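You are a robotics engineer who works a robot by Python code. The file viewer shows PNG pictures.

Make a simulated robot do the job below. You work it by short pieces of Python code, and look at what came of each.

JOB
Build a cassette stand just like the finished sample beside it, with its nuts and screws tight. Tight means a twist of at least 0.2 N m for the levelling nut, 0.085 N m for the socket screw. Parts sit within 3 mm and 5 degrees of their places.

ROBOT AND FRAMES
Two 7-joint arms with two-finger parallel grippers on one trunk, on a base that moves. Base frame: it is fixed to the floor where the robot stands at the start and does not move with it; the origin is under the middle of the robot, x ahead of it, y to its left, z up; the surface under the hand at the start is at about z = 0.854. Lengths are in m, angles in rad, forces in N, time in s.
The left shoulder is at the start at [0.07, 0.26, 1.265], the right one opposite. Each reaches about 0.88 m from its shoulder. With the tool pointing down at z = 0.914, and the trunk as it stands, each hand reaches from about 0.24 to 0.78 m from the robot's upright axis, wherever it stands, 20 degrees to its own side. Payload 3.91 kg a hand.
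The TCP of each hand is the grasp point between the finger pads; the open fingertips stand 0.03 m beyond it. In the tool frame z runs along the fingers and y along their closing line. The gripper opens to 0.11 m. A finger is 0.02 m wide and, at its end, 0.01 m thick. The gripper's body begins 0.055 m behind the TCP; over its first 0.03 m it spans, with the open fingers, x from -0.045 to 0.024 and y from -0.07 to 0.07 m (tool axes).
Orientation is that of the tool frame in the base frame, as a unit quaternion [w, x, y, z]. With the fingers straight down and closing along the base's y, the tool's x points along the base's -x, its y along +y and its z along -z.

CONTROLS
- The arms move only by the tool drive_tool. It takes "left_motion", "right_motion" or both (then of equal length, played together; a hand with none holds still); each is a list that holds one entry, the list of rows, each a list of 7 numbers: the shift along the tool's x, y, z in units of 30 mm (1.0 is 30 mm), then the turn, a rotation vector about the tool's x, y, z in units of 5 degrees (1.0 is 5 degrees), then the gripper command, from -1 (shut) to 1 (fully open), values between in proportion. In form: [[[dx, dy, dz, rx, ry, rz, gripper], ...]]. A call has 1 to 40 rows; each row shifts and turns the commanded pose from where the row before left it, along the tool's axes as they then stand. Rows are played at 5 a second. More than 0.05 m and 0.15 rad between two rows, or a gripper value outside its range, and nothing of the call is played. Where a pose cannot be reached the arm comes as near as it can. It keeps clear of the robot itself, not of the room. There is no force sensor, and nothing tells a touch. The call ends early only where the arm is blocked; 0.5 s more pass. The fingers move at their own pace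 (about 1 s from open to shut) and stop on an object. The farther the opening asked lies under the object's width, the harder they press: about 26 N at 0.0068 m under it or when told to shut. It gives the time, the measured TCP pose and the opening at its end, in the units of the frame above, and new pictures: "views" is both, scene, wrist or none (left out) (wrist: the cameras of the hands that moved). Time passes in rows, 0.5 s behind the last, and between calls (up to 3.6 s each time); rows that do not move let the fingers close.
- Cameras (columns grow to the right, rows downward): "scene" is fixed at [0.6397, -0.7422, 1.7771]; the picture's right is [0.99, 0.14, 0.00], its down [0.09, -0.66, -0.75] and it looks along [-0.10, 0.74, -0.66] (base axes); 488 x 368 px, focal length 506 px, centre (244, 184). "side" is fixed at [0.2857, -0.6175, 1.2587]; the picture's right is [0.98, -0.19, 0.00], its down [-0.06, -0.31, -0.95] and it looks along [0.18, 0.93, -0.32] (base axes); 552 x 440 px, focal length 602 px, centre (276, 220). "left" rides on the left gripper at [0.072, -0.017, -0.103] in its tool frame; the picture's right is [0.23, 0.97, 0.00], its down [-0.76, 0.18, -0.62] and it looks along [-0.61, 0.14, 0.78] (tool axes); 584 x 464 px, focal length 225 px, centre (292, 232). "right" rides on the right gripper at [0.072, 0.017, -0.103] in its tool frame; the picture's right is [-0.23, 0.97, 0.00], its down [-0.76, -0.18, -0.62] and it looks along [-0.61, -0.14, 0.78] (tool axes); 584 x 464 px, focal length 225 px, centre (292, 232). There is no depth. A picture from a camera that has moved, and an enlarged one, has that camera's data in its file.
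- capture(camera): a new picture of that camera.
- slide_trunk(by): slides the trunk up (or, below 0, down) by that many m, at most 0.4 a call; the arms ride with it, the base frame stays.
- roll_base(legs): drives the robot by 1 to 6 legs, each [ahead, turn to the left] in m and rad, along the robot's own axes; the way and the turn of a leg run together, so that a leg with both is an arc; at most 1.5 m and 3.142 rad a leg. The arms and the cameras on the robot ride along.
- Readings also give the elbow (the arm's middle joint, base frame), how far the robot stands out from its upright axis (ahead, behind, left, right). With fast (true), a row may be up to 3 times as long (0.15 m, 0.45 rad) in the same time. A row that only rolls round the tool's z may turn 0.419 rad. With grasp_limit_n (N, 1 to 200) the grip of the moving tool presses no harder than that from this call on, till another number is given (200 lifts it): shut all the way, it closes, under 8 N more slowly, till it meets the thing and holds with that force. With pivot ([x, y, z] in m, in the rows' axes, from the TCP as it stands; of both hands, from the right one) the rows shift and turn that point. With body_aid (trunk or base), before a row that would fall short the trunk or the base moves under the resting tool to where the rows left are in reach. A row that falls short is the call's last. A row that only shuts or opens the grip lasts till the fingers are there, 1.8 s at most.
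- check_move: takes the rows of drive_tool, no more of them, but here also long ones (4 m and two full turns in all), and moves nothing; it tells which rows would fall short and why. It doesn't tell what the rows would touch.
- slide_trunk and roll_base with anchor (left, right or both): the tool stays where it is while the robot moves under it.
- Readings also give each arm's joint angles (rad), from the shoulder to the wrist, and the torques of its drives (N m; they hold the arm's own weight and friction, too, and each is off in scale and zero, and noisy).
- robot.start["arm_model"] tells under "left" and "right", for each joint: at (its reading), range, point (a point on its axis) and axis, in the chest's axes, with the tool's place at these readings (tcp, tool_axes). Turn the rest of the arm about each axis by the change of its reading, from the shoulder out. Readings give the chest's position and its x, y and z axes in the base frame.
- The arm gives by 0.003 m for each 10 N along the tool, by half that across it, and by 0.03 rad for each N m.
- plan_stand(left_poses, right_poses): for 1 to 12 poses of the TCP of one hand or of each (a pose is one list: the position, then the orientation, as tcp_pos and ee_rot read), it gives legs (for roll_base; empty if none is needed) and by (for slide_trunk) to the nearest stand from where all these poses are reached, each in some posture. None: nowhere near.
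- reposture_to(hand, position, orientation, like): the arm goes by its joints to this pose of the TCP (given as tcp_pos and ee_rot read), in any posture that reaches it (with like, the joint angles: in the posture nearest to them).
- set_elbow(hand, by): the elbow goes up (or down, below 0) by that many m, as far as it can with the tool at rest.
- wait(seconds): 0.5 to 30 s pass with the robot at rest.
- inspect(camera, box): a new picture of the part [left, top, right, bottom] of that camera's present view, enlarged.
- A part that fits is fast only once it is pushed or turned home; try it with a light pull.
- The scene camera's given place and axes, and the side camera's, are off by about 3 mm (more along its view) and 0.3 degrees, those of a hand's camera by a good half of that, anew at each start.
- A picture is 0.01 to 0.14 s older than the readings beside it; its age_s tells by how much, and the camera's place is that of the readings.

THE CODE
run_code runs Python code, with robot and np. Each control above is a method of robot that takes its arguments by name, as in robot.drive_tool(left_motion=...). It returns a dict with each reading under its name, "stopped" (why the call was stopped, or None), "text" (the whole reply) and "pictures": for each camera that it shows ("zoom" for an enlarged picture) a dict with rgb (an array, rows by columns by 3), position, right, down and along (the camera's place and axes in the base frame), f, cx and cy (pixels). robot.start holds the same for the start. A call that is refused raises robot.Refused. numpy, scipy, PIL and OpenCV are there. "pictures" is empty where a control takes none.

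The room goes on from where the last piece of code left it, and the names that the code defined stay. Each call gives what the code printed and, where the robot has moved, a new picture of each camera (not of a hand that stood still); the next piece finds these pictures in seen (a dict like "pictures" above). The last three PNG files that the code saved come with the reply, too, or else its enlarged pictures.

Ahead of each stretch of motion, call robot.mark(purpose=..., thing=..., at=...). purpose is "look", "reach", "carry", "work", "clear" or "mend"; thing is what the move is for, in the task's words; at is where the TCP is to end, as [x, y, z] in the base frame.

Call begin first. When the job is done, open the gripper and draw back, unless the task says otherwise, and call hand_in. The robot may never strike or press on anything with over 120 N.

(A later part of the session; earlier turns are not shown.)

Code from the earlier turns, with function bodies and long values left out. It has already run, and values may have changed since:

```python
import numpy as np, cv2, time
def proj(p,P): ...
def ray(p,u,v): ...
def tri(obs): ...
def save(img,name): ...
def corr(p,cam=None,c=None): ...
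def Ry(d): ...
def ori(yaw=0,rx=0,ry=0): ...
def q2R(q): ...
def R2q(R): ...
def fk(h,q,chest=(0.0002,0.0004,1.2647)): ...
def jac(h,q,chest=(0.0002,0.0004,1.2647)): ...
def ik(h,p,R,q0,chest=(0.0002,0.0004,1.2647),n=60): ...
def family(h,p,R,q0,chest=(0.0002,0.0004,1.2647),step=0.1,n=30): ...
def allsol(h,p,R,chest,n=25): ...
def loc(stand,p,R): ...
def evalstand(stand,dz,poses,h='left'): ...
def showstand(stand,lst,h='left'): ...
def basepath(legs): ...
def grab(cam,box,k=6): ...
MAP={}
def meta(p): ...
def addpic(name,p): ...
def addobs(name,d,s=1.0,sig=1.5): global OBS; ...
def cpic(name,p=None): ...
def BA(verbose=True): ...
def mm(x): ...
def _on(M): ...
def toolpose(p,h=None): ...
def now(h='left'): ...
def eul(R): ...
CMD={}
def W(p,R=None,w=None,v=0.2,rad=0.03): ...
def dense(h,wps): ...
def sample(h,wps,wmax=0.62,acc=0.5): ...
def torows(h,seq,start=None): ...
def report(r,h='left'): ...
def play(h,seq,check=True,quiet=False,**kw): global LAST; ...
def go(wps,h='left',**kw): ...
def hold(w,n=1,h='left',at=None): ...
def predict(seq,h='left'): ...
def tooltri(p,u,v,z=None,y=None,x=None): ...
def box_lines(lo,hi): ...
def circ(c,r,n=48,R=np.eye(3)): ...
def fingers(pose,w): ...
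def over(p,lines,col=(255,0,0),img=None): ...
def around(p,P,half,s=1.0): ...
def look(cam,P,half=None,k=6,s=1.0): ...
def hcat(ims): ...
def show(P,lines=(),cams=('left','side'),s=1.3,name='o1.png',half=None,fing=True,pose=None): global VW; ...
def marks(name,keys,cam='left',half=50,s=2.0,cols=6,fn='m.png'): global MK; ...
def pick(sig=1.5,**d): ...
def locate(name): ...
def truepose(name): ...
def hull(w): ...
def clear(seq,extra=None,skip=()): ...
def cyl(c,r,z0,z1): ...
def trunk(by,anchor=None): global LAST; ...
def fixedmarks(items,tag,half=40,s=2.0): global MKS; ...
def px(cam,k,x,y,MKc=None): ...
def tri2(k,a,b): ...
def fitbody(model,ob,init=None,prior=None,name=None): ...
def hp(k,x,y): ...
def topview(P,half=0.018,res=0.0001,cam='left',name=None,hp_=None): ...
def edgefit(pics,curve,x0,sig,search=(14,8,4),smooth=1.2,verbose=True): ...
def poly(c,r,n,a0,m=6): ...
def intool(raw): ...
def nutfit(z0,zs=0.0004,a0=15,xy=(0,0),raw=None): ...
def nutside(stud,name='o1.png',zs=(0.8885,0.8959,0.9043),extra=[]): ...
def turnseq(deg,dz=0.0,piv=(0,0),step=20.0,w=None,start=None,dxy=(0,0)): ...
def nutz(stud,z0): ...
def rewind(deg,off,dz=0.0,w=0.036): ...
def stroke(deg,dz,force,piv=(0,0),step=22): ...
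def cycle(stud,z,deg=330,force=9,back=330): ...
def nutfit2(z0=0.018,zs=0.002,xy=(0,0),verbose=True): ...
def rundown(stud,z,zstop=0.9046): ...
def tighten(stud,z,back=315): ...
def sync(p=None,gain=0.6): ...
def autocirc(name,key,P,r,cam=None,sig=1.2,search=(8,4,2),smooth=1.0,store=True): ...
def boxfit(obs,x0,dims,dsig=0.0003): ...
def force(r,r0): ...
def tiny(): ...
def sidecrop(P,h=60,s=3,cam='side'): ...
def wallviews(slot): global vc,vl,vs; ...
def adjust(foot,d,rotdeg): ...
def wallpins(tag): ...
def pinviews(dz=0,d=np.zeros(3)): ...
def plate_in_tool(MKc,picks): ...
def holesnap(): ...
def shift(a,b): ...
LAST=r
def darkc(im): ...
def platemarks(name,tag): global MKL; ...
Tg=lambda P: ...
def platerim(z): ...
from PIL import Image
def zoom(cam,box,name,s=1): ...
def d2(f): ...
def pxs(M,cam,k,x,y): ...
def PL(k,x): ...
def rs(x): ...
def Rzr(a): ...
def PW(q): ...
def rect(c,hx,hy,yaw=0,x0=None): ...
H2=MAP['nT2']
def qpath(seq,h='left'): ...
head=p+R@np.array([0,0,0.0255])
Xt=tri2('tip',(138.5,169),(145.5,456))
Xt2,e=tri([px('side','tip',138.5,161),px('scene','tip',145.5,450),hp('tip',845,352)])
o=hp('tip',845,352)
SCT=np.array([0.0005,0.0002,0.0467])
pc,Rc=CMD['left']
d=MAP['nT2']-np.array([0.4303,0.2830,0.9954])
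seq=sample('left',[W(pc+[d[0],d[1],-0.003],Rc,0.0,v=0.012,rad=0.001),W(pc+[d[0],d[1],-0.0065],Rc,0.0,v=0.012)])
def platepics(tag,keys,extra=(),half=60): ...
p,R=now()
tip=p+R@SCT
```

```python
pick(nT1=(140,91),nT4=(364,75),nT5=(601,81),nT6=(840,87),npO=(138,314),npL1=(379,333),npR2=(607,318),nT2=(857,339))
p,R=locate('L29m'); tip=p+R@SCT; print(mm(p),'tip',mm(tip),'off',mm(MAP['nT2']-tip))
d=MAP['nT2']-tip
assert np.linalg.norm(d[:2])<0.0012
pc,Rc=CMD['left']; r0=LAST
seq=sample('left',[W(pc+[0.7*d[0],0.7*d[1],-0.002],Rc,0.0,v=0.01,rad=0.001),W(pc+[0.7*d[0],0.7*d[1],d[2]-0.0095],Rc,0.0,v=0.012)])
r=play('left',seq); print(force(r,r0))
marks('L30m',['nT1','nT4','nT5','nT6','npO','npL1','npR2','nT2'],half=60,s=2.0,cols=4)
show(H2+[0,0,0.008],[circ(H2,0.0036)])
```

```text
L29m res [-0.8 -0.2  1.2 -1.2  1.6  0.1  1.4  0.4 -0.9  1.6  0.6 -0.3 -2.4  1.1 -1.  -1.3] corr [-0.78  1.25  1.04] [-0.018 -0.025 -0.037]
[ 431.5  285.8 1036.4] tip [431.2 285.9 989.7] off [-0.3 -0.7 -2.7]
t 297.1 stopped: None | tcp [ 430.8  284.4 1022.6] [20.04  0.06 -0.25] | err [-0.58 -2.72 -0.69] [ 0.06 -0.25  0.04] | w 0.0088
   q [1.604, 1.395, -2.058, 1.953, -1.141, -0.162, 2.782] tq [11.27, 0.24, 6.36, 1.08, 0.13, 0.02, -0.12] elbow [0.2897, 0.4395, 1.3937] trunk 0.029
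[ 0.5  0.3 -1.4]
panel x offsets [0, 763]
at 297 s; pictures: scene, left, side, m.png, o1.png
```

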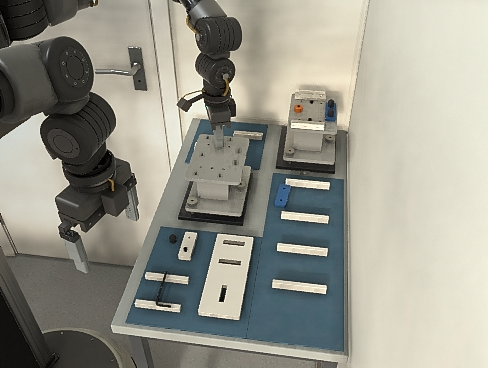

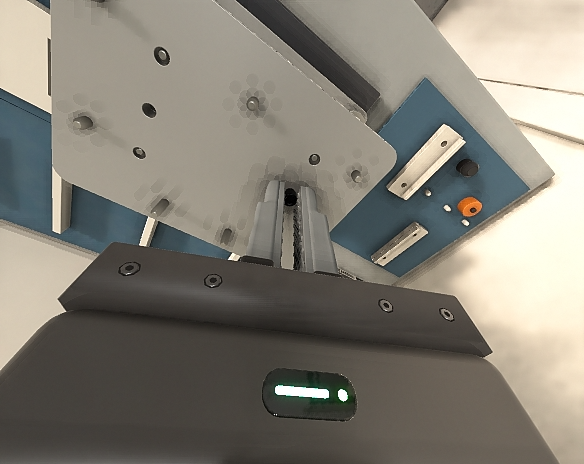

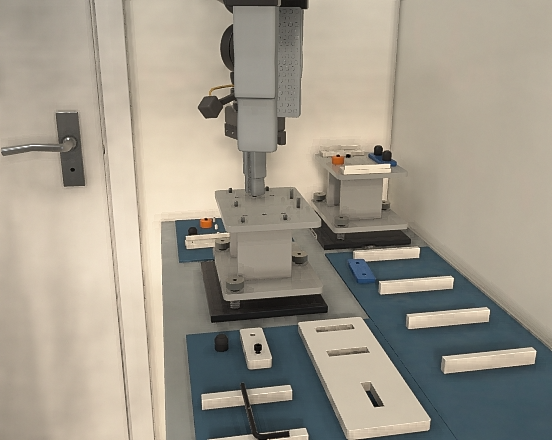

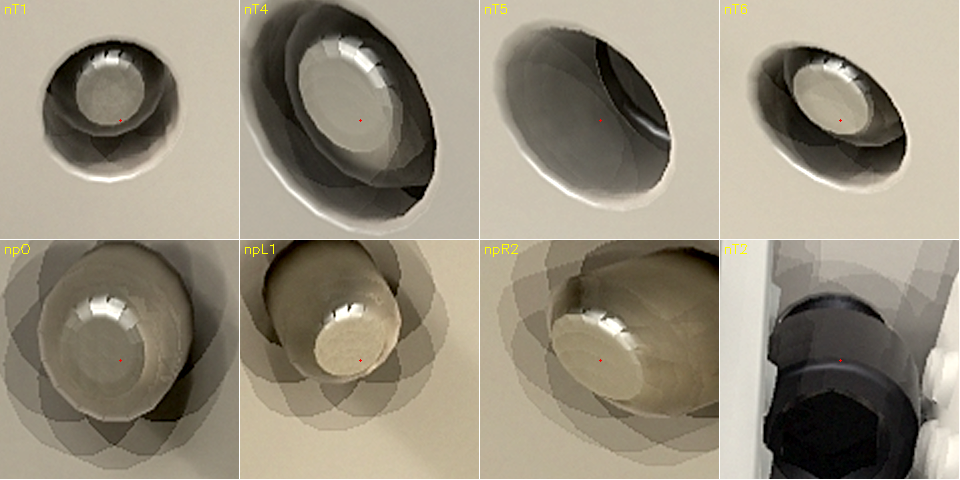

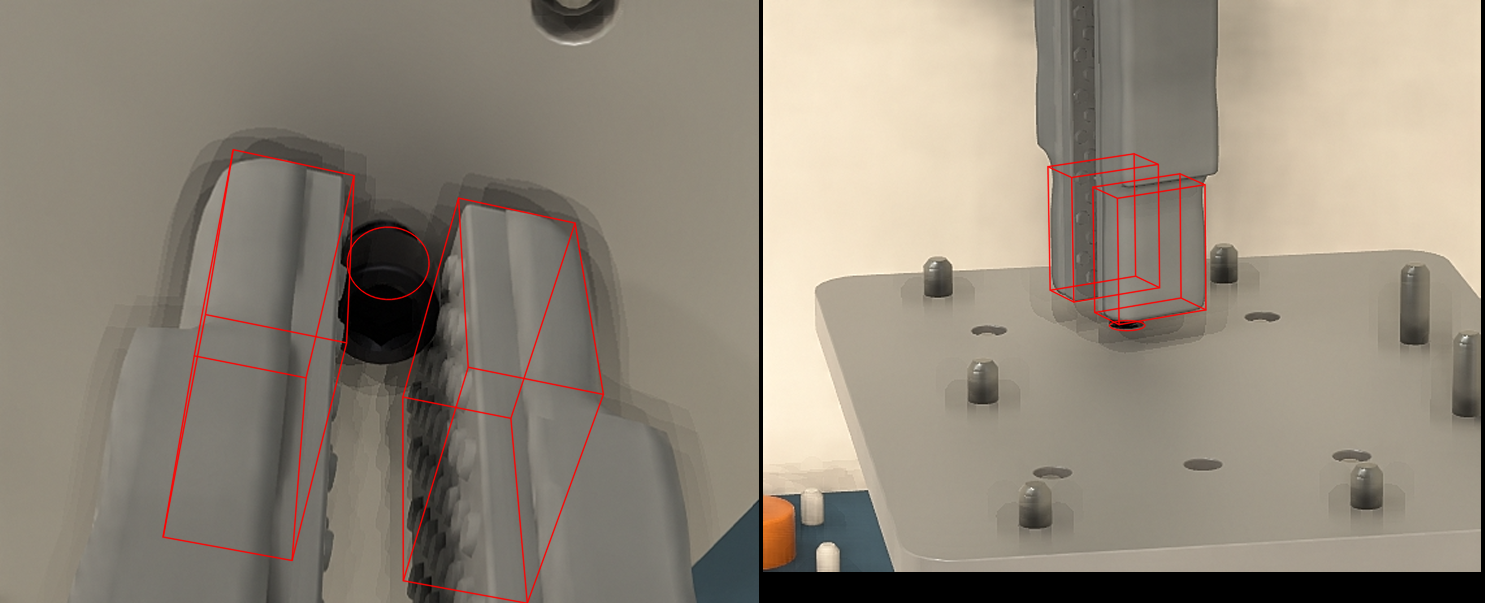

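```python
pick(nT1=(111,110),nT4=(338,113),nT5=(583,113),nT6=(829,117),npO=(102,351),npL1=(348,346),npR2=(598,357))
p,R=locate('L30m'); tip=p+R@SCT; print(mm(p),'tip',mm(tip),'off',mm(MAP['nT2']-tip))
pc,Rc=CMD['left']; r0=LAST
seq=sample('left',[W(pc+[0,0,-0.0025],Rc,0.0,v=0.007)])
r=play('left',seq); print(force(r,r0))
marks('L31m',['nT1','nT4','nT5','nT6','npO','npL1','npR2','nT2'],half=60,s=2.0,cols=4)
```

```text
L30m res [-1.3  0.   1.8  0.2  1.4  0.4  0.4 -0.8  0.5 -0.1 -0.2  1.  -2.7 -0.5] corr [ 0.79  0.46 -0.14] [-0.024 -0.081  0.093]
[ 430.7  285.1 1023. ] tip [430.4 285.1 976.3] off [ 0.6  0.1 10.6]
t 297.7 stopped: None | tcp [ 430.8  284.  1022.6] [20.03  0.17 -0.27] | err [-0.54 -3.04  1.81] [ 0.17 -0.27  0.03] | w 0.0088
   q [1.6, 1.391, -2.056, 1.951, -1.141, -0.164, 2.782] tq [8.92, 0.07, 5.38, 0.79, 0.46, 0.17, -0.1] elbow [0.2928, 0.4394, 1.3871] trunk 0.029
[-0.4  1.2  7.5]
at 298 s; pictures: scene, side, m.png
```

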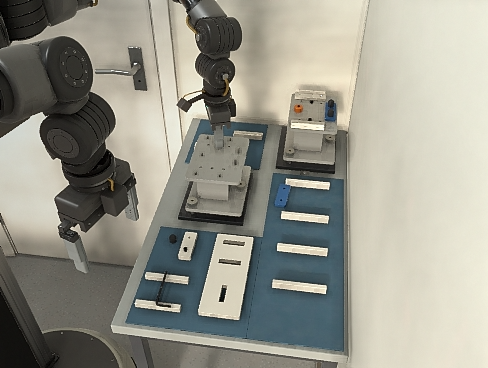

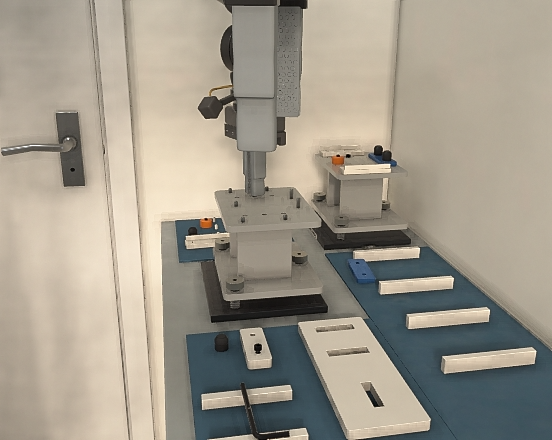

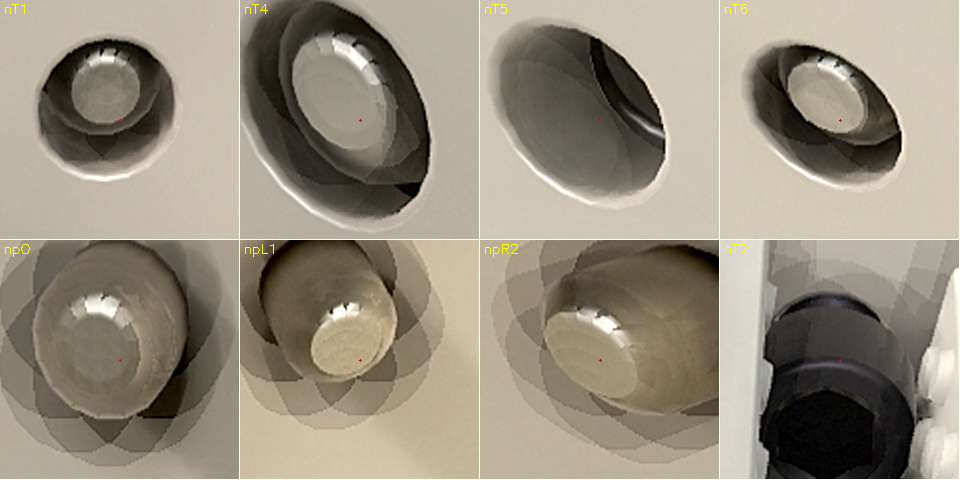

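```python
seq=turnseq(315,dz=-0.0003,piv=(0.0004,0.0001),step=22)
predict(seq); clear([(p,R,0.009) for p,R,w in seq])
robot.mark(purpose='work',thing='first socket screw',at=[float(H2[0]),float(H2[1]),1.022])
r0=LAST
r=play('left',seq,fast=True); print(force(r,r0))
show(H2+[0,0,0.008],[circ(H2,0.0036)])
```

```text
rows 16 max elbow y 0.442 max ik err 0.0000 end q [ 1.74  1.38 -2.24  1.94 -1.08 -0.14 -2.72] end elbow [0.294 0.44  1.399]
clearance mm: {'top': (np.float64(3.3), 15), 'wallA': (np.float64(5.0), 15), 'npL2': (np.float64(14.0), 13), 'web': (np.float64(17.1), 4), 'npL1': (np.float64(21.4), 8)}
t 301.4 stopped: None | tcp [ 431.7  285.5 1022. ] [64.76  0.08  0.11] | err [ 0.49 -1.9   1.47] [ 0.08  0.11 -0.24] | w 0.0088
   q [1.648, 1.384, -2.126, 1.943, -1.115, -0.154, -2.723] tq [10.07, -1.46, 5.88, 1.05, 0.23, -0.04, -0.12] elbow [0.2939, 0.4395, 1.3963] trunk 0.029
[-0.1 -0.8 -3.8]
panel x offsets [0, 763]
at 301 s; pictures: scene, left, side, o1.png
```

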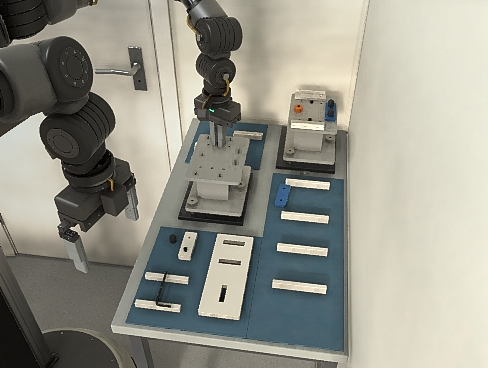

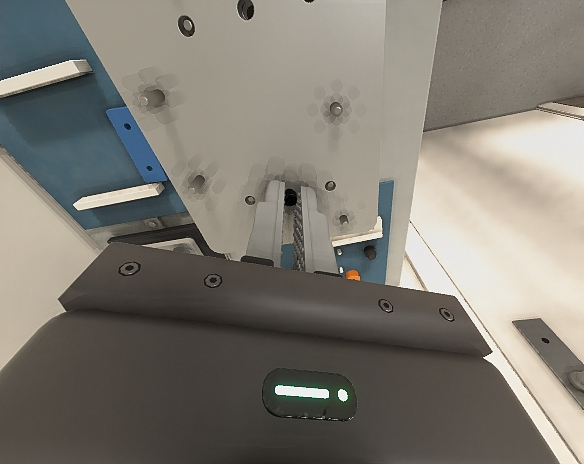

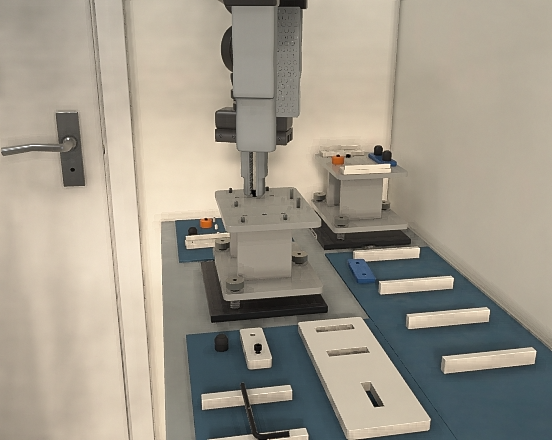

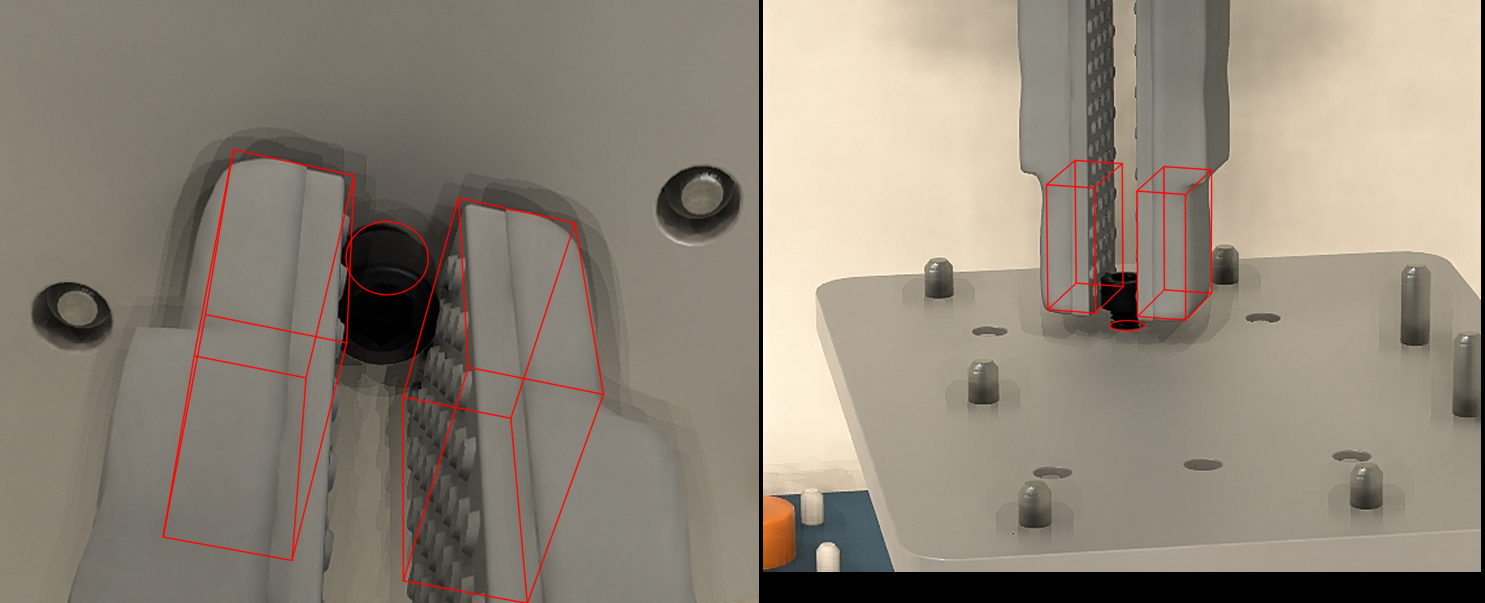

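```python
import cv2
CNT=[32]
def visible(P,pose,w,margin=6):
    """is the world point clear of the gripper in the hand camera?"""
    b=robot.capture(camera='left')['pictures']['left']; b['cam']='left'; q=corr(b)
    u,v=proj(q,P)
    if not(14<u<570 and 14<v<450): return False
    edge=np.interp(u,[58,112,468,492],[300,240,296,355]) if 58<u<492 else 300
    if v>edge-margin: return False
    p,R=pose
    for s in(1,-1):
        X=np.array([[x,s*(w/2+t),z] for x in(-.0105,.0105) for t,z in((0,.031),(.0105,.031),(0,-.055),(.016,-.055),(.016,.005))])
        uv=np.array([proj(q,p+R@x) for x in X],np.float32)
        if cv2.pointPolygonTest(cv2.convexHull(uv),(float(u),float(v)),True)>-margin: return False
    return True
def platepose(keys=('nT1','nT3','nT4','nT6','nT2','nT5'),skip=(),pic=True,verbose=False):
    tag='L%da'%CNT[0]; CNT[0]+=1
    pose=now(); w=LAST['left_width']; ims=[]
    for k in keys:
        if k in skip or not visible(MAP[k],pose,w): continue
        im,X=autocirc(tag,k,MAP[k],0.0036,cam='left',search=(30,12,5,3))
        ims.append(im)
    p,R=locate(tag)
    if pic: save(np.hstack(ims),'pp.png')
    else: tiny()
    return p,R
p,R=platepose(skip=('nT2',)); print(mm(p),eul(R),mm(now()[0]))
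d2(edgefit)
```

```text
L32a res [ 1.  -0.9 -0.6  0.6] corr [ 0.54 -0.23 -0.07] [ 0.013  0.039 -0.048]
Traceback (most recent call last):
  File "code132", line 28, in <module>
    p,R=platepose(skip=('nT2',)); print(mm(p),eul(R),mm(now()[0]))
        ~~~~~~~~~^^^^^^^^^^^^^^^
  File "code132", line 25, in platepose
    if pic: save(np.hstack(ims),'pp.png')
            ~~~~^^^^^^^^^^^^^^^^^^^^^^^^^
OSError: cannot write mode F as PNG
at 301 s; pictures: 1539_zoom.png, 1545_zoom.png
```

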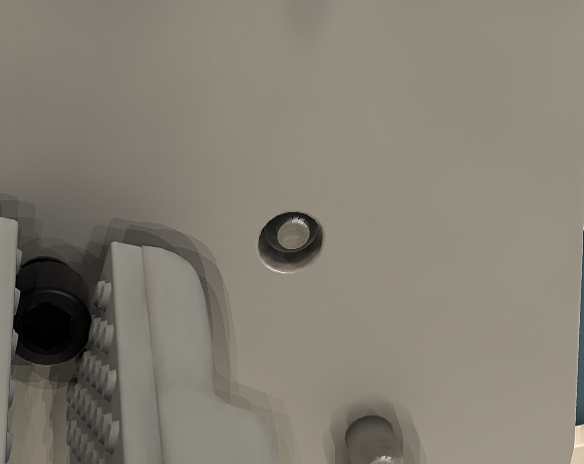

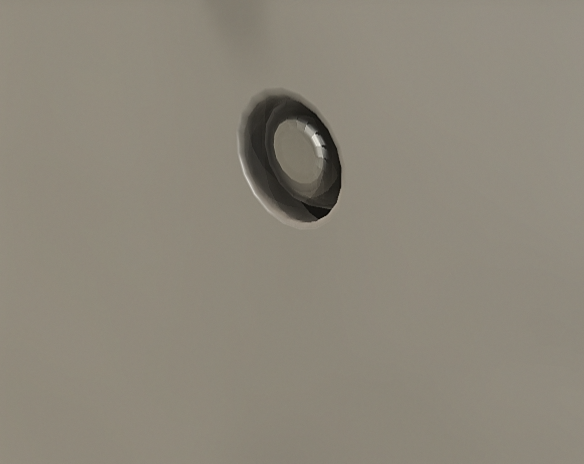

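```python
def projN(q,P):
    d=P-np.asarray(q['position']); z=d@np.asarray(q['along'])
    return np.stack([q['cx']+q['f']*(d@np.asarray(q['right']))/z,q['cy']+q['f']*(d@np.asarray(q['down']))/z],-1)
_q=corr(look('left',MAP['nT1'])); print(proj(_q,MAP['nT1']),projN(_q,MAP['nT1']))
d2(topview); d2(proj); d2(cpic); d2(addobs); d2(addpic)
```

```text
[297.2425 238.0352] [297.2425 238.0352]
## topview (P, half=0.018, res=0.0001, cam='left', name=None, hp_=None)
 look cam, P hp_ ('half',) () =>p, name ?IF_FALSE cpic name, p () p ()
 ortho q, P 2 [] P 0 [] half - P 0 [] half + P 1 [] half - P 1 [] half + res 0 ('res', 'grid') () RET
## proj (p, P)
 A P () =>P, P A p 'position' [] () - camR p () T @ =>q
 np stack p 'cx' [] p 'f' [] q (Ellipsis, 0) [] * q (Ellipsis, 2) [] / + p 'cy' [] p 'f' [] q (Ellipsis, 1) [] * q (Ellipsis, 2) [] / + -1 () RET
## cpic (name, p=None)
 PIC name [] =>m corr m CAL m 'cam' [] [] PN name [] + ('c',) () =>q
 p ?IF_NONE
 dict q () =>q, q update p 'f' [] p 'cx' [] p 'cy' [] p 'rgb' [] ('f', 'cx', 'cy', 'rgb') ()
 RET
## addobs (name, d, s=1.0, sig=1.5)
 OBS =>o, o 0 [] name bool(==) ?IF_FALSE o 1 [] d =>o =>OBS
 d items () =>k =>u, v OBS append name, k u, s * v, s * sig ()
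 =>o
## addpic (name, p)
 meta p () PIC name =>STORE_SUBSCR PN setdefault name np zeros 6 () ()
at 301 s; pictures: 1548_zoom.png
```

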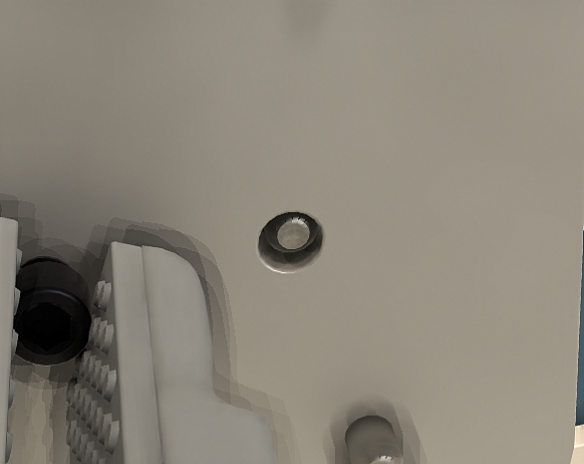

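```python
def rectify(q,P,half,res):
    n=int(round(2*half/res))+1; g=np.linspace(-half,half,n)
    X=np.stack(list(np.meshgrid(P[0]+g,P[1]+g))+[np.full((n,n),P[2])],-1)
    uv=projN(q,X).astype(np.float32)-0.5
    return cv2.remap(q['rgb'],uv[...,0],uv[...,1],cv2.INTER_CUBIC,borderMode=cv2.BORDER_REPLICATE),g
def findhole(q,P,r=0.0036,half=0.0085,res=0.0001,rng=0.0035):
    im,g=rectify(q,P,half,res); G=cv2.GaussianBlur(im.astype(np.float32).mean(-1),(0,0),1.0)
    t=np.linspace(0,2*np.pi,72,endpoint=False); c=(len(g)-1)/2
    def ring(cx,cy,rr): return cv2.remap(G,(cx+rr*np.cos(t))[None].astype(np.float32),(cy+rr*np.sin(t))[None].astype(np.float32),cv2.INTER_LINEAR,borderMode=cv2.BORDER_REPLICATE)[0]
    R_=r/res
    def score(cx,cy):
        o=ring(cx,cy,R_+3); o2=ring(cx,cy,R_+6); i=ring(cx,cy,R_-3)
        return np.mean(np.sqrt(np.abs(o-i)+4)-np.sqrt(np.abs(o-o2)+4))
    k=rng/res; best=max((score(c+a,c+b),a,b) for a in np.arange(-k,k+1,2) for b in np.arange(-k,k+1,2))
    best=max((score(c+best[1]+a,c+best[2]+b),best[1]+a,best[2]+b) for a in np.arange(-2,2.1,.5) for b in np.arange(-2,2.1,.5))
    im=np.ascontiguousarray(im); cv2.circle(im,(int(round((c+best[1])*8)),int(round((c+best[2])*8))),int(R_*8),(255,0,0),1,cv2.LINE_AA,3)
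    return P+[best[1]*res,best[2]*res,0],best[0],im
def platepose(keys=('nT1','nT3','nT4','nT6','nT2','nT5'),skip=(),pic=True,margin=5):
    tag='L%da'%CNT[0]; CNT[0]+=1
    pose=now(); w=LAST['left_width']; ims=[]
    b=robot.capture(camera='left')['pictures']['left']; b['cam']='left'; b['f']*=6; b['cx']*=6; b['cy']*=6; addpic(tag,b)
    for k in keys:
        if k in skip or not visible(MAP[k],pose,w,margin): continue
        q=cpic(tag,look('left',MAP[k])); X,sc,im=findhole(q,MAP[k]); ims.append(im)
        if sc>1.5: addobs(tag,{k:proj(cpic(tag),X)},1.0,1.5)
        else: print('weak',k,round(sc,2))
    p,R=locate(tag)
    if pic: save(np.hstack(ims),'pp.png')
    else: tiny()
    return p,R
p,R=platepose(skip=('nT2',),margin=2); print(mm(p),eul(R),mm(now()[0]))
ps=look('side',H2+[0,0,0.006],half=(14,11),s=4)
save(over(corr(ps),[circ(H2,0.0036),circ(H2+[0,0,0.010],0.005),circ(H2+[0,0,0.004],0.005)]),'a.png')
```

```text
L33a res [ 0.4 -0.8  1.1  0.1 -0.9  0.5] corr [ 0.49 -0.11  0.06] [ 0.013  0.038 -0.048]
[ 431.1  285.5 1021.8] [64.82  0.07  0.11] [ 431.7  285.5 1022. ]
at 301 s; pictures: pp.png, a.png
```

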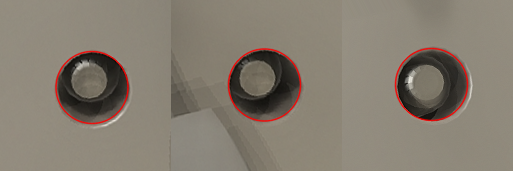

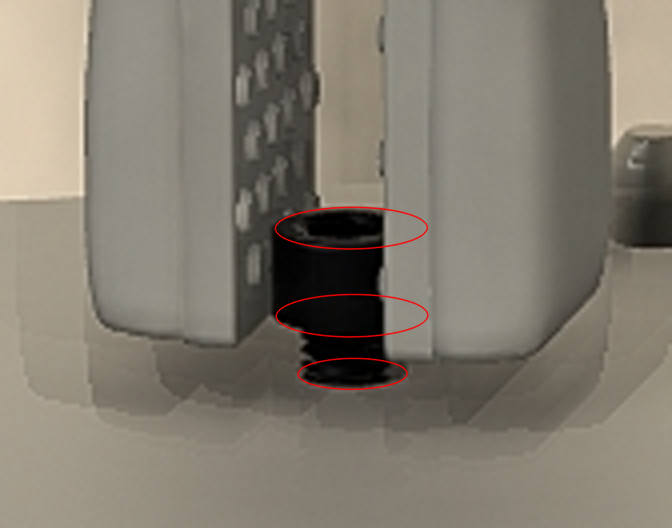

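```python
def sback(H,p,deg=315,dz=0.0,gain=0.6,w=0.020):
    d=(H-p)[:2]*gain
    seq=hold(w,1)+turnseq(-deg,dz=dz,step=24,w=w,dxy=d)
    return play('left',seq,fast=True,quiet=True)
r=sback(H2,p)
p,R=platepose(skip=('nT2',),margin=2); print(mm(p),eul(R),'off',mm(H2-p),mm(CMD['left'][0]),r['left_joint angles'],r['left_joint torques'])
show(H2+[0,0,0.008],[circ(H2,0.0036)])
```

```text
L34a res [ 0.4  0.7 -0.2 -0.3 -0.7 -0.4  0.7  0.3] corr [ 0.42  1.04 -0.68] [-0.014 -0.007  0.017]
[ 430.7  285.7 1020.5] [19.97  0.21  0.17] off [  0.2  -0.4 -33.5] [ 431.1  287.2 1020.5] [1.506, 1.396, -1.951, 1.941, -1.162, -0.168, 2.772] [10.78, 1.77, 6.62, 1.18, 0.06, -0.14, -0.06]
panel x offsets [0, 763]
at 305 s; pictures: scene, left, side, pp.png, o1.png
```

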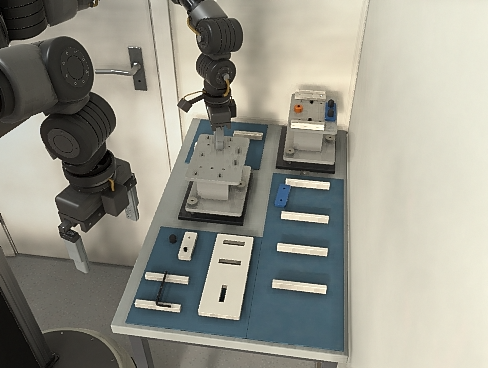

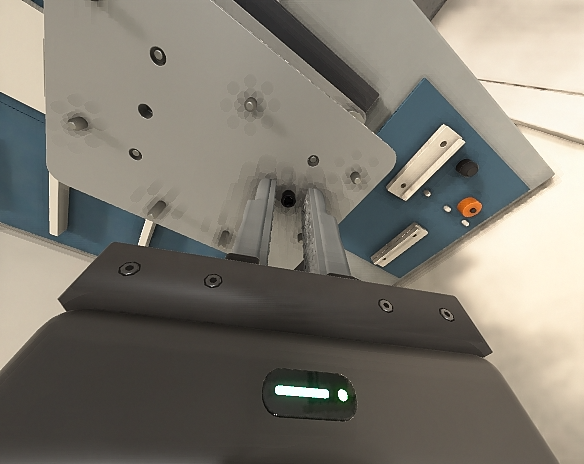

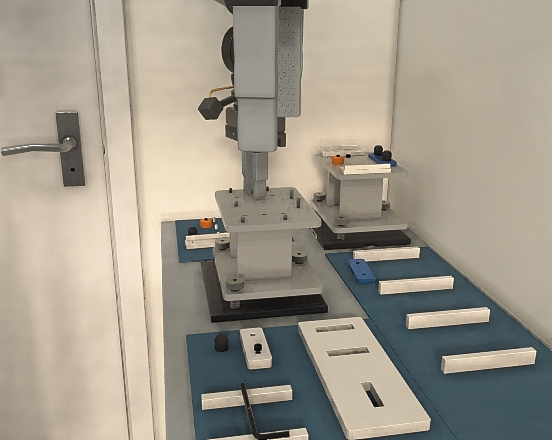

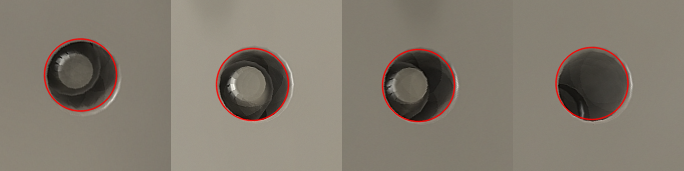

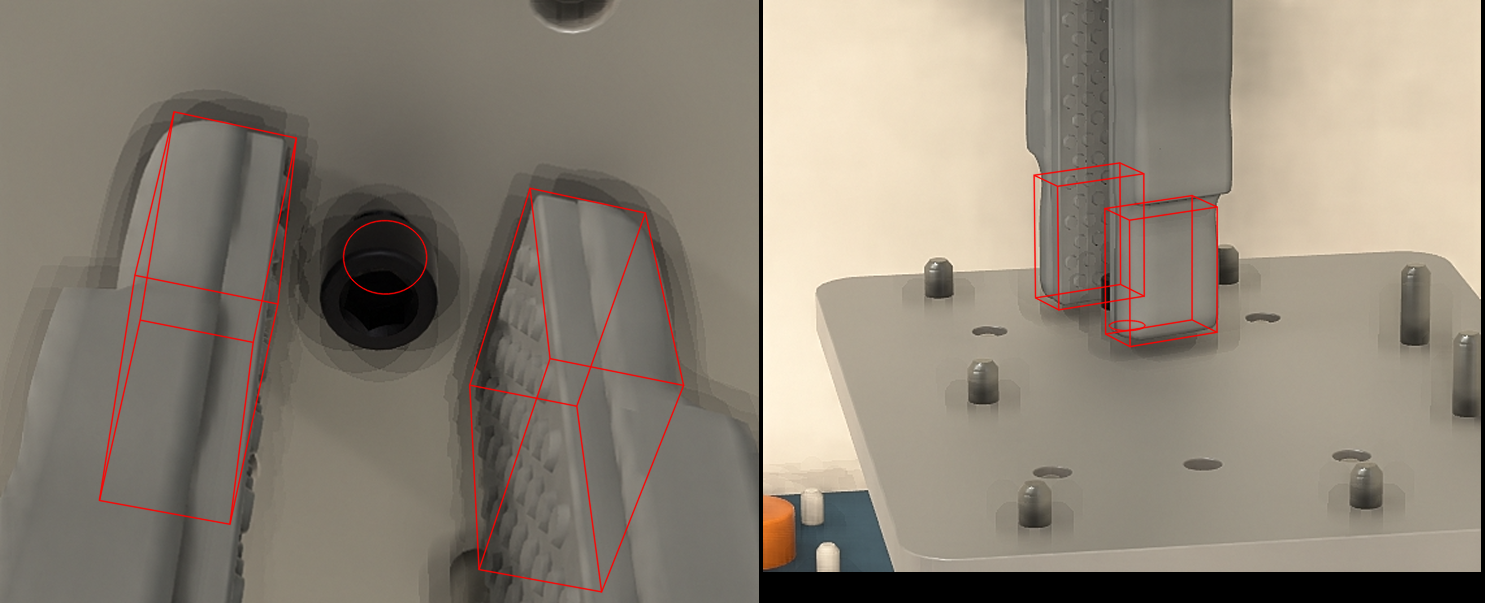

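```python
def headz(H,fn=None):
    q=corr(look('side',H+[0,0,0.006],half=(14,11)))
    cdir=np.asarray(q['position'])-H; cdir[2]=0; cdir/=np.linalg.norm(cdir); side=np.array([-cdir[1],cdir[0],0])
    zs=np.arange(0.016,0.002,-0.00005); out=[]
    G=q['rgb'].astype(np.float32).mean(-1)
    for s in(-0.001,-0.0005,0,0.0005):
        P=H-cdir*0.0047+side*s+np.outer(zs,[0,0,1]); uv=projN(q,P).astype(np.float32)-0.5
        g=cv2.remap(G,uv[None,:,0],uv[None,:,1],cv2.INTER_LINEAR)[0]
        th=0.5*(np.median(g[:20])+20); i=np.argmax(g<th); out.append(zs[i])
    z=float(np.median(out))
    if fn: save(cv2.resize(over(q,[circ(H+[0,0,z],0.005),circ(H+[0,0,z-0.006],0.005)]),None,fx=2,fy=2,interpolation=cv2.INTER_CUBIC),fn)
    return z-0.006,np.round(np.array(out)*1000-6,2)
def sturn(H,p,R,deg=315,dz=-0.0009,step=22):
    o=R.T@(H-p); piv=(float(np.clip(o[0],-.002,.002)),0.0)
    r0=play('left',hold(0.0,1),quiet=True)
    r=play('left',turnseq(deg,dz=dz,piv=piv,step=step),fast=True,quiet=True)
    print('t',r['t'],'w',r0['left_width'],r['left_width'],'F',force(r,r0),'j7',r['left_joint angles'][6],'tq7',r['left_joint torques'][6],'elbow',r['left_elbow'])
    return r
for i in range(3):
    r=sturn(H2,p,R)
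    g,o=headz(H2,'h%d.png'%i); print('gap',o)
    p,R=platepose(skip=('nT2',),margin=2,pic=False); print(mm(p))
    r=sback(H2,p,dz=0.0009)
    p,R=platepose(skip=('nT2',),margin=2,pic=False); print(mm(p),'off',mm(H2-p))
    assert np.linalg.norm((H2-p)[:2])<0.0016 and p[2]>1.0192
save(hcat([np.array(Image.open('h%d.png'%i)) for i in range(3)]),'a.png')
```

```text
t 309.7 w 0.0084 0.0084 F [-1.1  1.3  1.7] j7 -2.726 tq7 -0.06 elbow [0.2908, 0.4399, 1.3932]
gap [3.05 3.1  3.1  3.1 ]
L35a res [-0.3  0.3  0.4 -0.1 -0.2 -0. ] corr [-0.51  0.7   0.03] [-0.008 -0.005 -0.006]
[ 430.9  285.7 1019.4]
L36a res [ 0.  -0.4 -0.2 -0.  -0.   0.2  0.5  0.3] corr [1.14 0.1  0.89] [-0.006  0.031 -0.009]
[ 431.4  286.  1020.3] off [ -0.4  -0.7 -33.3]
t 318.0 w 0.0089 0.0088 F [-0.3  0.7  1.9] j7 -2.724 tq7 -0.07 elbow [0.2929, 0.4403, 1.3915]
gap [2.3  2.35 2.3  2.3 ]
L37a res [-0.1 -0.5  0.6 -0.3 -0.3  0.6] corr [0.02 0.28 1.69] [-0.007  0.022 -0.029]
[ 431.   286.4 1019.6]
L38a res [-0.2  0.3  0.1  0.1 -0.3 -0.1  0.5  0.1] corr [0.71 1.3  1.5 ] [-0.032  0.015  0.008]
[ 430.2  286.1 1020.3] off [  0.7  -0.9 -33.4]
t 326.4 w 0.0091 0.0091 F [1.1 1.9 1.4] j7 -2.724 tq7 -0.01 elbow [0.2934, 0.439, 1.3909]
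gap [1.4 1.4 1.4 1.4]
L39a res [ 0.2 -0.2  0.9 -0.6 -0.6  0.6] corr [0.57 0.54 1.35] [-0.006  0.035 -0.031]
[ 430.6  285.6 1019.6]
L40a res [ 0.6 -1.4 -0.9 -0.1  0.1  1.   0.5  0.7] corr [0.51 1.2  0.09] [-0.011  0.042 -0.074]
[ 430.9  286.6 1020.4] off [  0.   -1.3 -33.5]
at 330 s; pictures: scene, side, h2.png, t.png, a.png
```

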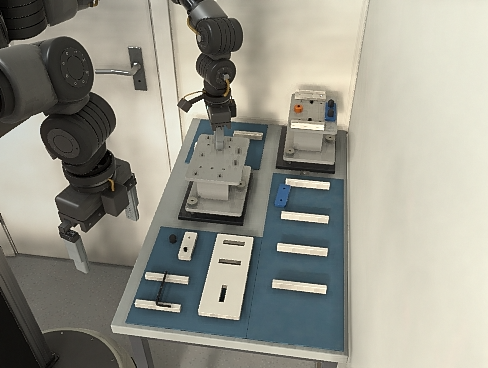

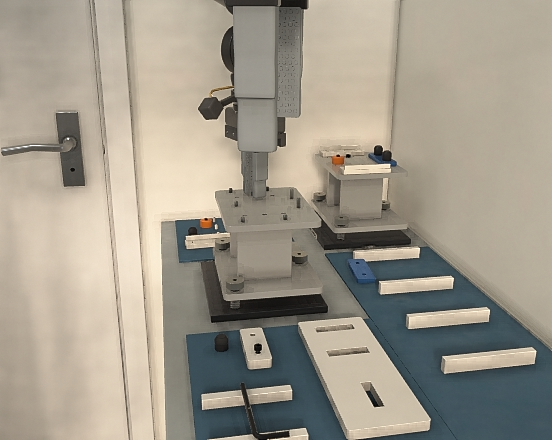

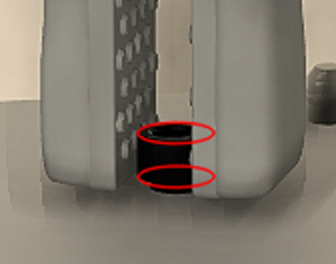

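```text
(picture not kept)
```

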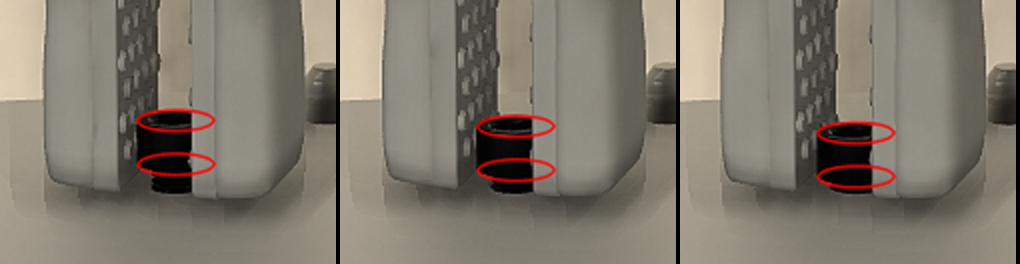

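```python
def sturn(H,p,R,deg=315,dz=-0.0009,step=22,gain=0.7):
    o=R.T@(H-p); piv=(float(np.clip(o[0],-.002,.002)),0.0)
    dxy=(R@np.array([0,o[1],0]))[:2]*gain
    r0=play('left',hold(0.0,1),quiet=True)
    r=play('left',turnseq(deg,dz=dz,piv=piv,step=step,dxy=dxy),fast=True,quiet=True)
    print('t',r['t'],'w',r0['left_width'],r['left_width'],'F',force(r,r0),'j7',r['left_joint angles'][6],'tq7',r['left_joint torques'][6],'elbow',r['left_elbow'])
    return r
r=sturn(H2,p,R)
g,o=headz(H2,'a.png'); print('gap',o)
p,R=platepose(skip=('nT2',),margin=2,pic=False); print(mm(p))
r=sback(H2,p,dz=0.0003)
p,R=platepose(skip=('nT2',),margin=2,pic=False); print(mm(p),'off',mm(H2-p),mm(CMD['left'][0]))
show(H2+[0,0,0.008],[circ(H2,0.0036)])
d2(tighten)
```

```text
t 334.5 w 0.0088 0.0088 F [-1.8  1.   4.9] j7 -2.723 tq7 -0.09 elbow [0.2949, 0.4383, 1.3922]
gap [0.55 0.55 0.6  0.5 ]
L41a res [-0.  -0.6  0.5 -0.6 -0.3  0.6] corr [ 0.13 -0.57  1.62] [ 0.008  0.022 -0.025]
[ 430.6  285.3 1019.2]
L42a res [ 0.2 -0.8 -0.5 -0.3  0.2  0.4  0.5  0.5] corr [ 1.01 -0.27  0.18] [ 0.008  0.037 -0.029]
[ 430.3  285.6 1019.6] off [  0.6  -0.3 -32.6] [ 431.4  285.5 1019.9]
panel x offsets [0, 763]
## tighten (stud, z, back=315)
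 regrip back 200 () =>x max 30 min back 60 - z 0.90355 - 360000 * 15 - () () =>tot
 play 'left' turnseq tot -0.0002 x 0 [] 0 23 ('dz', 'piv', 'step') () True ('fast',) () =>r, x 3 [] =>a 0 =>slip 0 =>peak
 0.0007 0.0172 False ('zs', 'z0', 'verbose') () =>y, im a, y 3 [] - 8 + 30 % 8 - =>da, slip da += =>slip, y 3 [] =>a
 -0.063 r 'left_joint torques' [] 6 [] - =>tq max peak, tq () =>peak
 print 'turned' round tot () 'net torque %.2f' tq % 'w' r 'left_width' [] 'slip %.1f' slip % ()
 slip 5 bool(>) ?IF_FALSE peak 0.27 bool(>) ?IF_TRUE 10 - bool(>) ?IF_FALSE
 im RET
 'left' turnseq 14 x 0 [] 0 15 ('piv', 'step') () True ('quiet',) () =>r, tot 14 += =>tot
at 338 s; pictures: scene, side, a.png, t.png, o1.png
```

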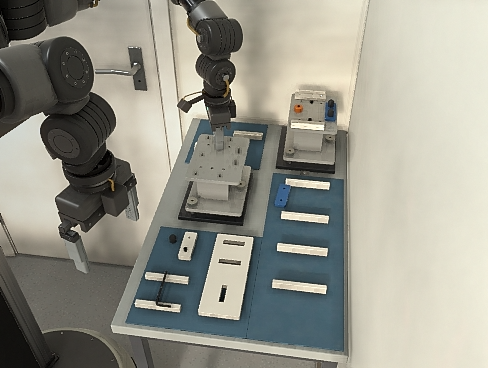

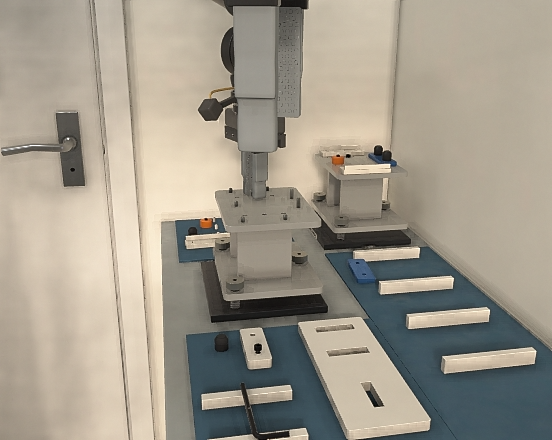

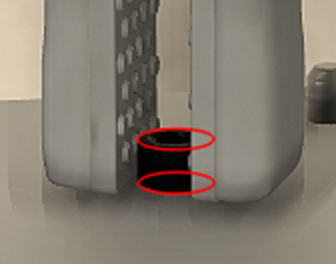

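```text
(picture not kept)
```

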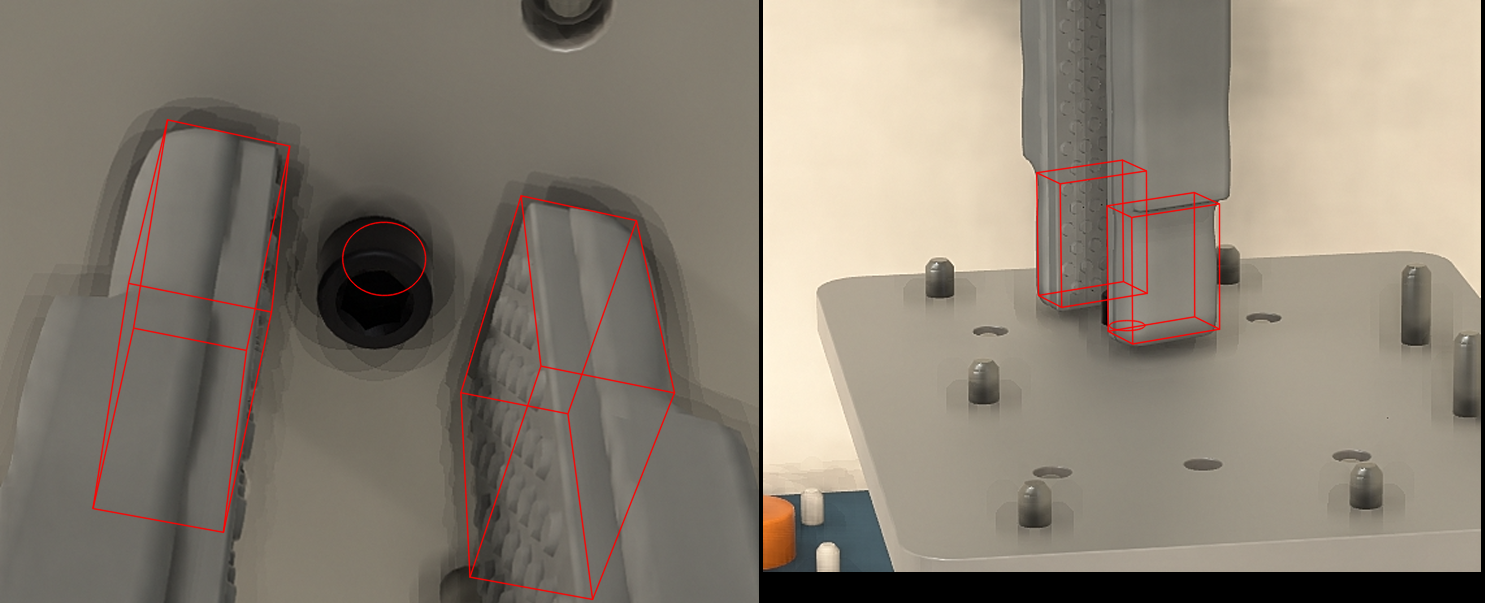

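```python
c=robot.capture(camera='left'); print([k for k in c if k not in('pictures',)]); print(c['text'][:300])
def hexview(pose,top):
    p,R=pose; raw=look('left',top); q=intool(raw); t=R.T@(top-p)
    im,g=rectify(q,t,0.007,0.00005); G=im.astype(np.float32).mean(-1)
    G=cv2.GaussianBlur(G,(0,0),1.5); c0=(len(g)-1)/2; th=np.linspace(0,2*np.pi,120,endpoint=False)
    def ring(cx,cy,rr): return cv2.remap(G,(cx+rr*np.cos(th))[None].astype(np.float32),(cy+rr*np.sin(th))[None].astype(np.float32),cv2.INTER_LINEAR)[0]
    best=None
    for a in np.arange(-20,21,2.):
        for b in np.arange(-20,21,2.):
            for ang in np.radians(np.arange(0,60,3)):
                rr=50/np.cos((th-ang+np.pi/6)%(np.pi/3)-np.pi/6)
                s=np.mean(np.clip(ring(c0+a,c0+b,rr+4)-ring(c0+a,c0+b,rr-4),-8,8))
                if best is None or s>best[0]: best=(s,a,b,ang)
    s,a,b,ang=best
    v=np.ascontiguousarray(np.clip(im.astype(np.float32)*5,0,255).astype(np.uint8))
    pts=np.array([[c0+a+57.7*np.cos(ang+np.pi/6+k*np.pi/3),c0+b+57.7*np.sin(ang+np.pi/6+k*np.pi/3)] for k in range(6)])
    for x,y in pts: cv2.circle(v,(int(x),int(y)),2,(255,0,0),-1)
    return round(float(np.degrees(ang))),round(float(s),1),v
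a,s_,v=hexview((p,R),H2+[0,0,0.0065]); print(a,s_); save(cv2.resize(v,None,fx=2,fy=2),'a.png')
```

```text
['stopped', 'text', 'taken']
taken
33 6.6
at 338 s; pictures: a.png
```

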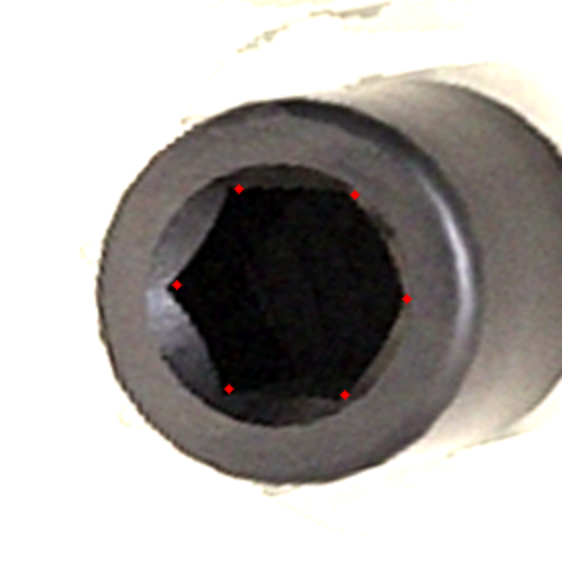

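```python
def finaltight(H,p,R,first,maxdeg=318,stepdeg=20):
    o=R.T@(H-p); piv=(float(np.clip(o[0],-.002,.002)),0.0); dxy=(R@np.array([0,o[1],0]))[:2]*0.7
    r0=play('left',hold(0.0,1),quiet=True)
    top=H+[0,0,0.0062]; tp=R.T@(top-p); tp[1]=0.0002
    def hv():
        pp,RR=now(); return hexview((pp,RR),pp+RR@tp)
    a0,s_,v=hv(); ims=[v]; print('start hex',a0,s_,'w',r0['left_width'],'tq7',r0['left_joint torques'][6])
    r=play('left',turnseq(first,dz=-first/360*0.001,piv=piv,step=22,dxy=dxy),fast=True,quiet=True); tot=first; slip=0; n=0
    while True:
        a,s_,v=hv(); ims.append(v); da=(a0-a+10)%60-10; slip+=da; a0=a
        print('turned',tot,'hex',a,s_,'slip',slip,'w',r['left_width'],'net tq %.2f'%(-0.063-r['left_joint torques'][6]),'F',force(r,r0),'yaw err',round(eul(CMD['left'][1])[0]-eul(q2R(r['left_ee_rot']))[0],2))
        if slip>=18 or tot+stepdeg>maxdeg: break
        r=play('left',turnseq(stepdeg,dz=-0.00003,piv=piv,step=21),quiet=True); tot+=stepdeg
    while len(ims)%5: ims.append(np.zeros_like(ims[0]))
    save(np.vstack([np.hstack(ims[i:i+5]) for i in range(0,len(ims),5)]),'a.png')
    return tot,slip
tot,slip=finaltight(H2,p,R,170)
```

```text
start hex 30 4.7 w 0.0084 tq7 -0.11
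turned 170 hex 21 4.9 slip 9 w 0.0084 net tq 0.02 F [-3.   0.9  3.1] yaw err 0.23
turned 190 hex 27 4.2 slip 3 w 0.0084 net tq 0.04 F [-3.   0.5 -0.1] yaw err 0.02
turned 210 hex 33 4.8 slip -3 w 0.0084 net tq 0.03 F [-3.7  1.4  0.6] yaw err 0.21
turned 230 hex 27 4.5 slip 3 w 0.0084 net tq 0.07 F [-3.2  1.9  2. ] yaw err 0.13
turned 250 hex 21 5.0 slip 9 w 0.0085 net tq 0.12 F [-1.   2.9  1.1] yaw err 0.16
turned 270 hex 27 3.1 slip 3 w 0.009 net tq 0.12 F [-0.9 -0.4 -0.2] yaw err 0.21
turned 290 hex 36 3.4 slip -6 w 0.0089 net tq 0.06 F [-3.1 -0.2 -1. ] yaw err 0.08
turned 310 hex 27 4.7 slip 3 w 0.0083 net tq 0.08 F [-1.3  0.3  0.9] yaw err 0.2
at 347 s; pictures: scene, left, side, a.png
```

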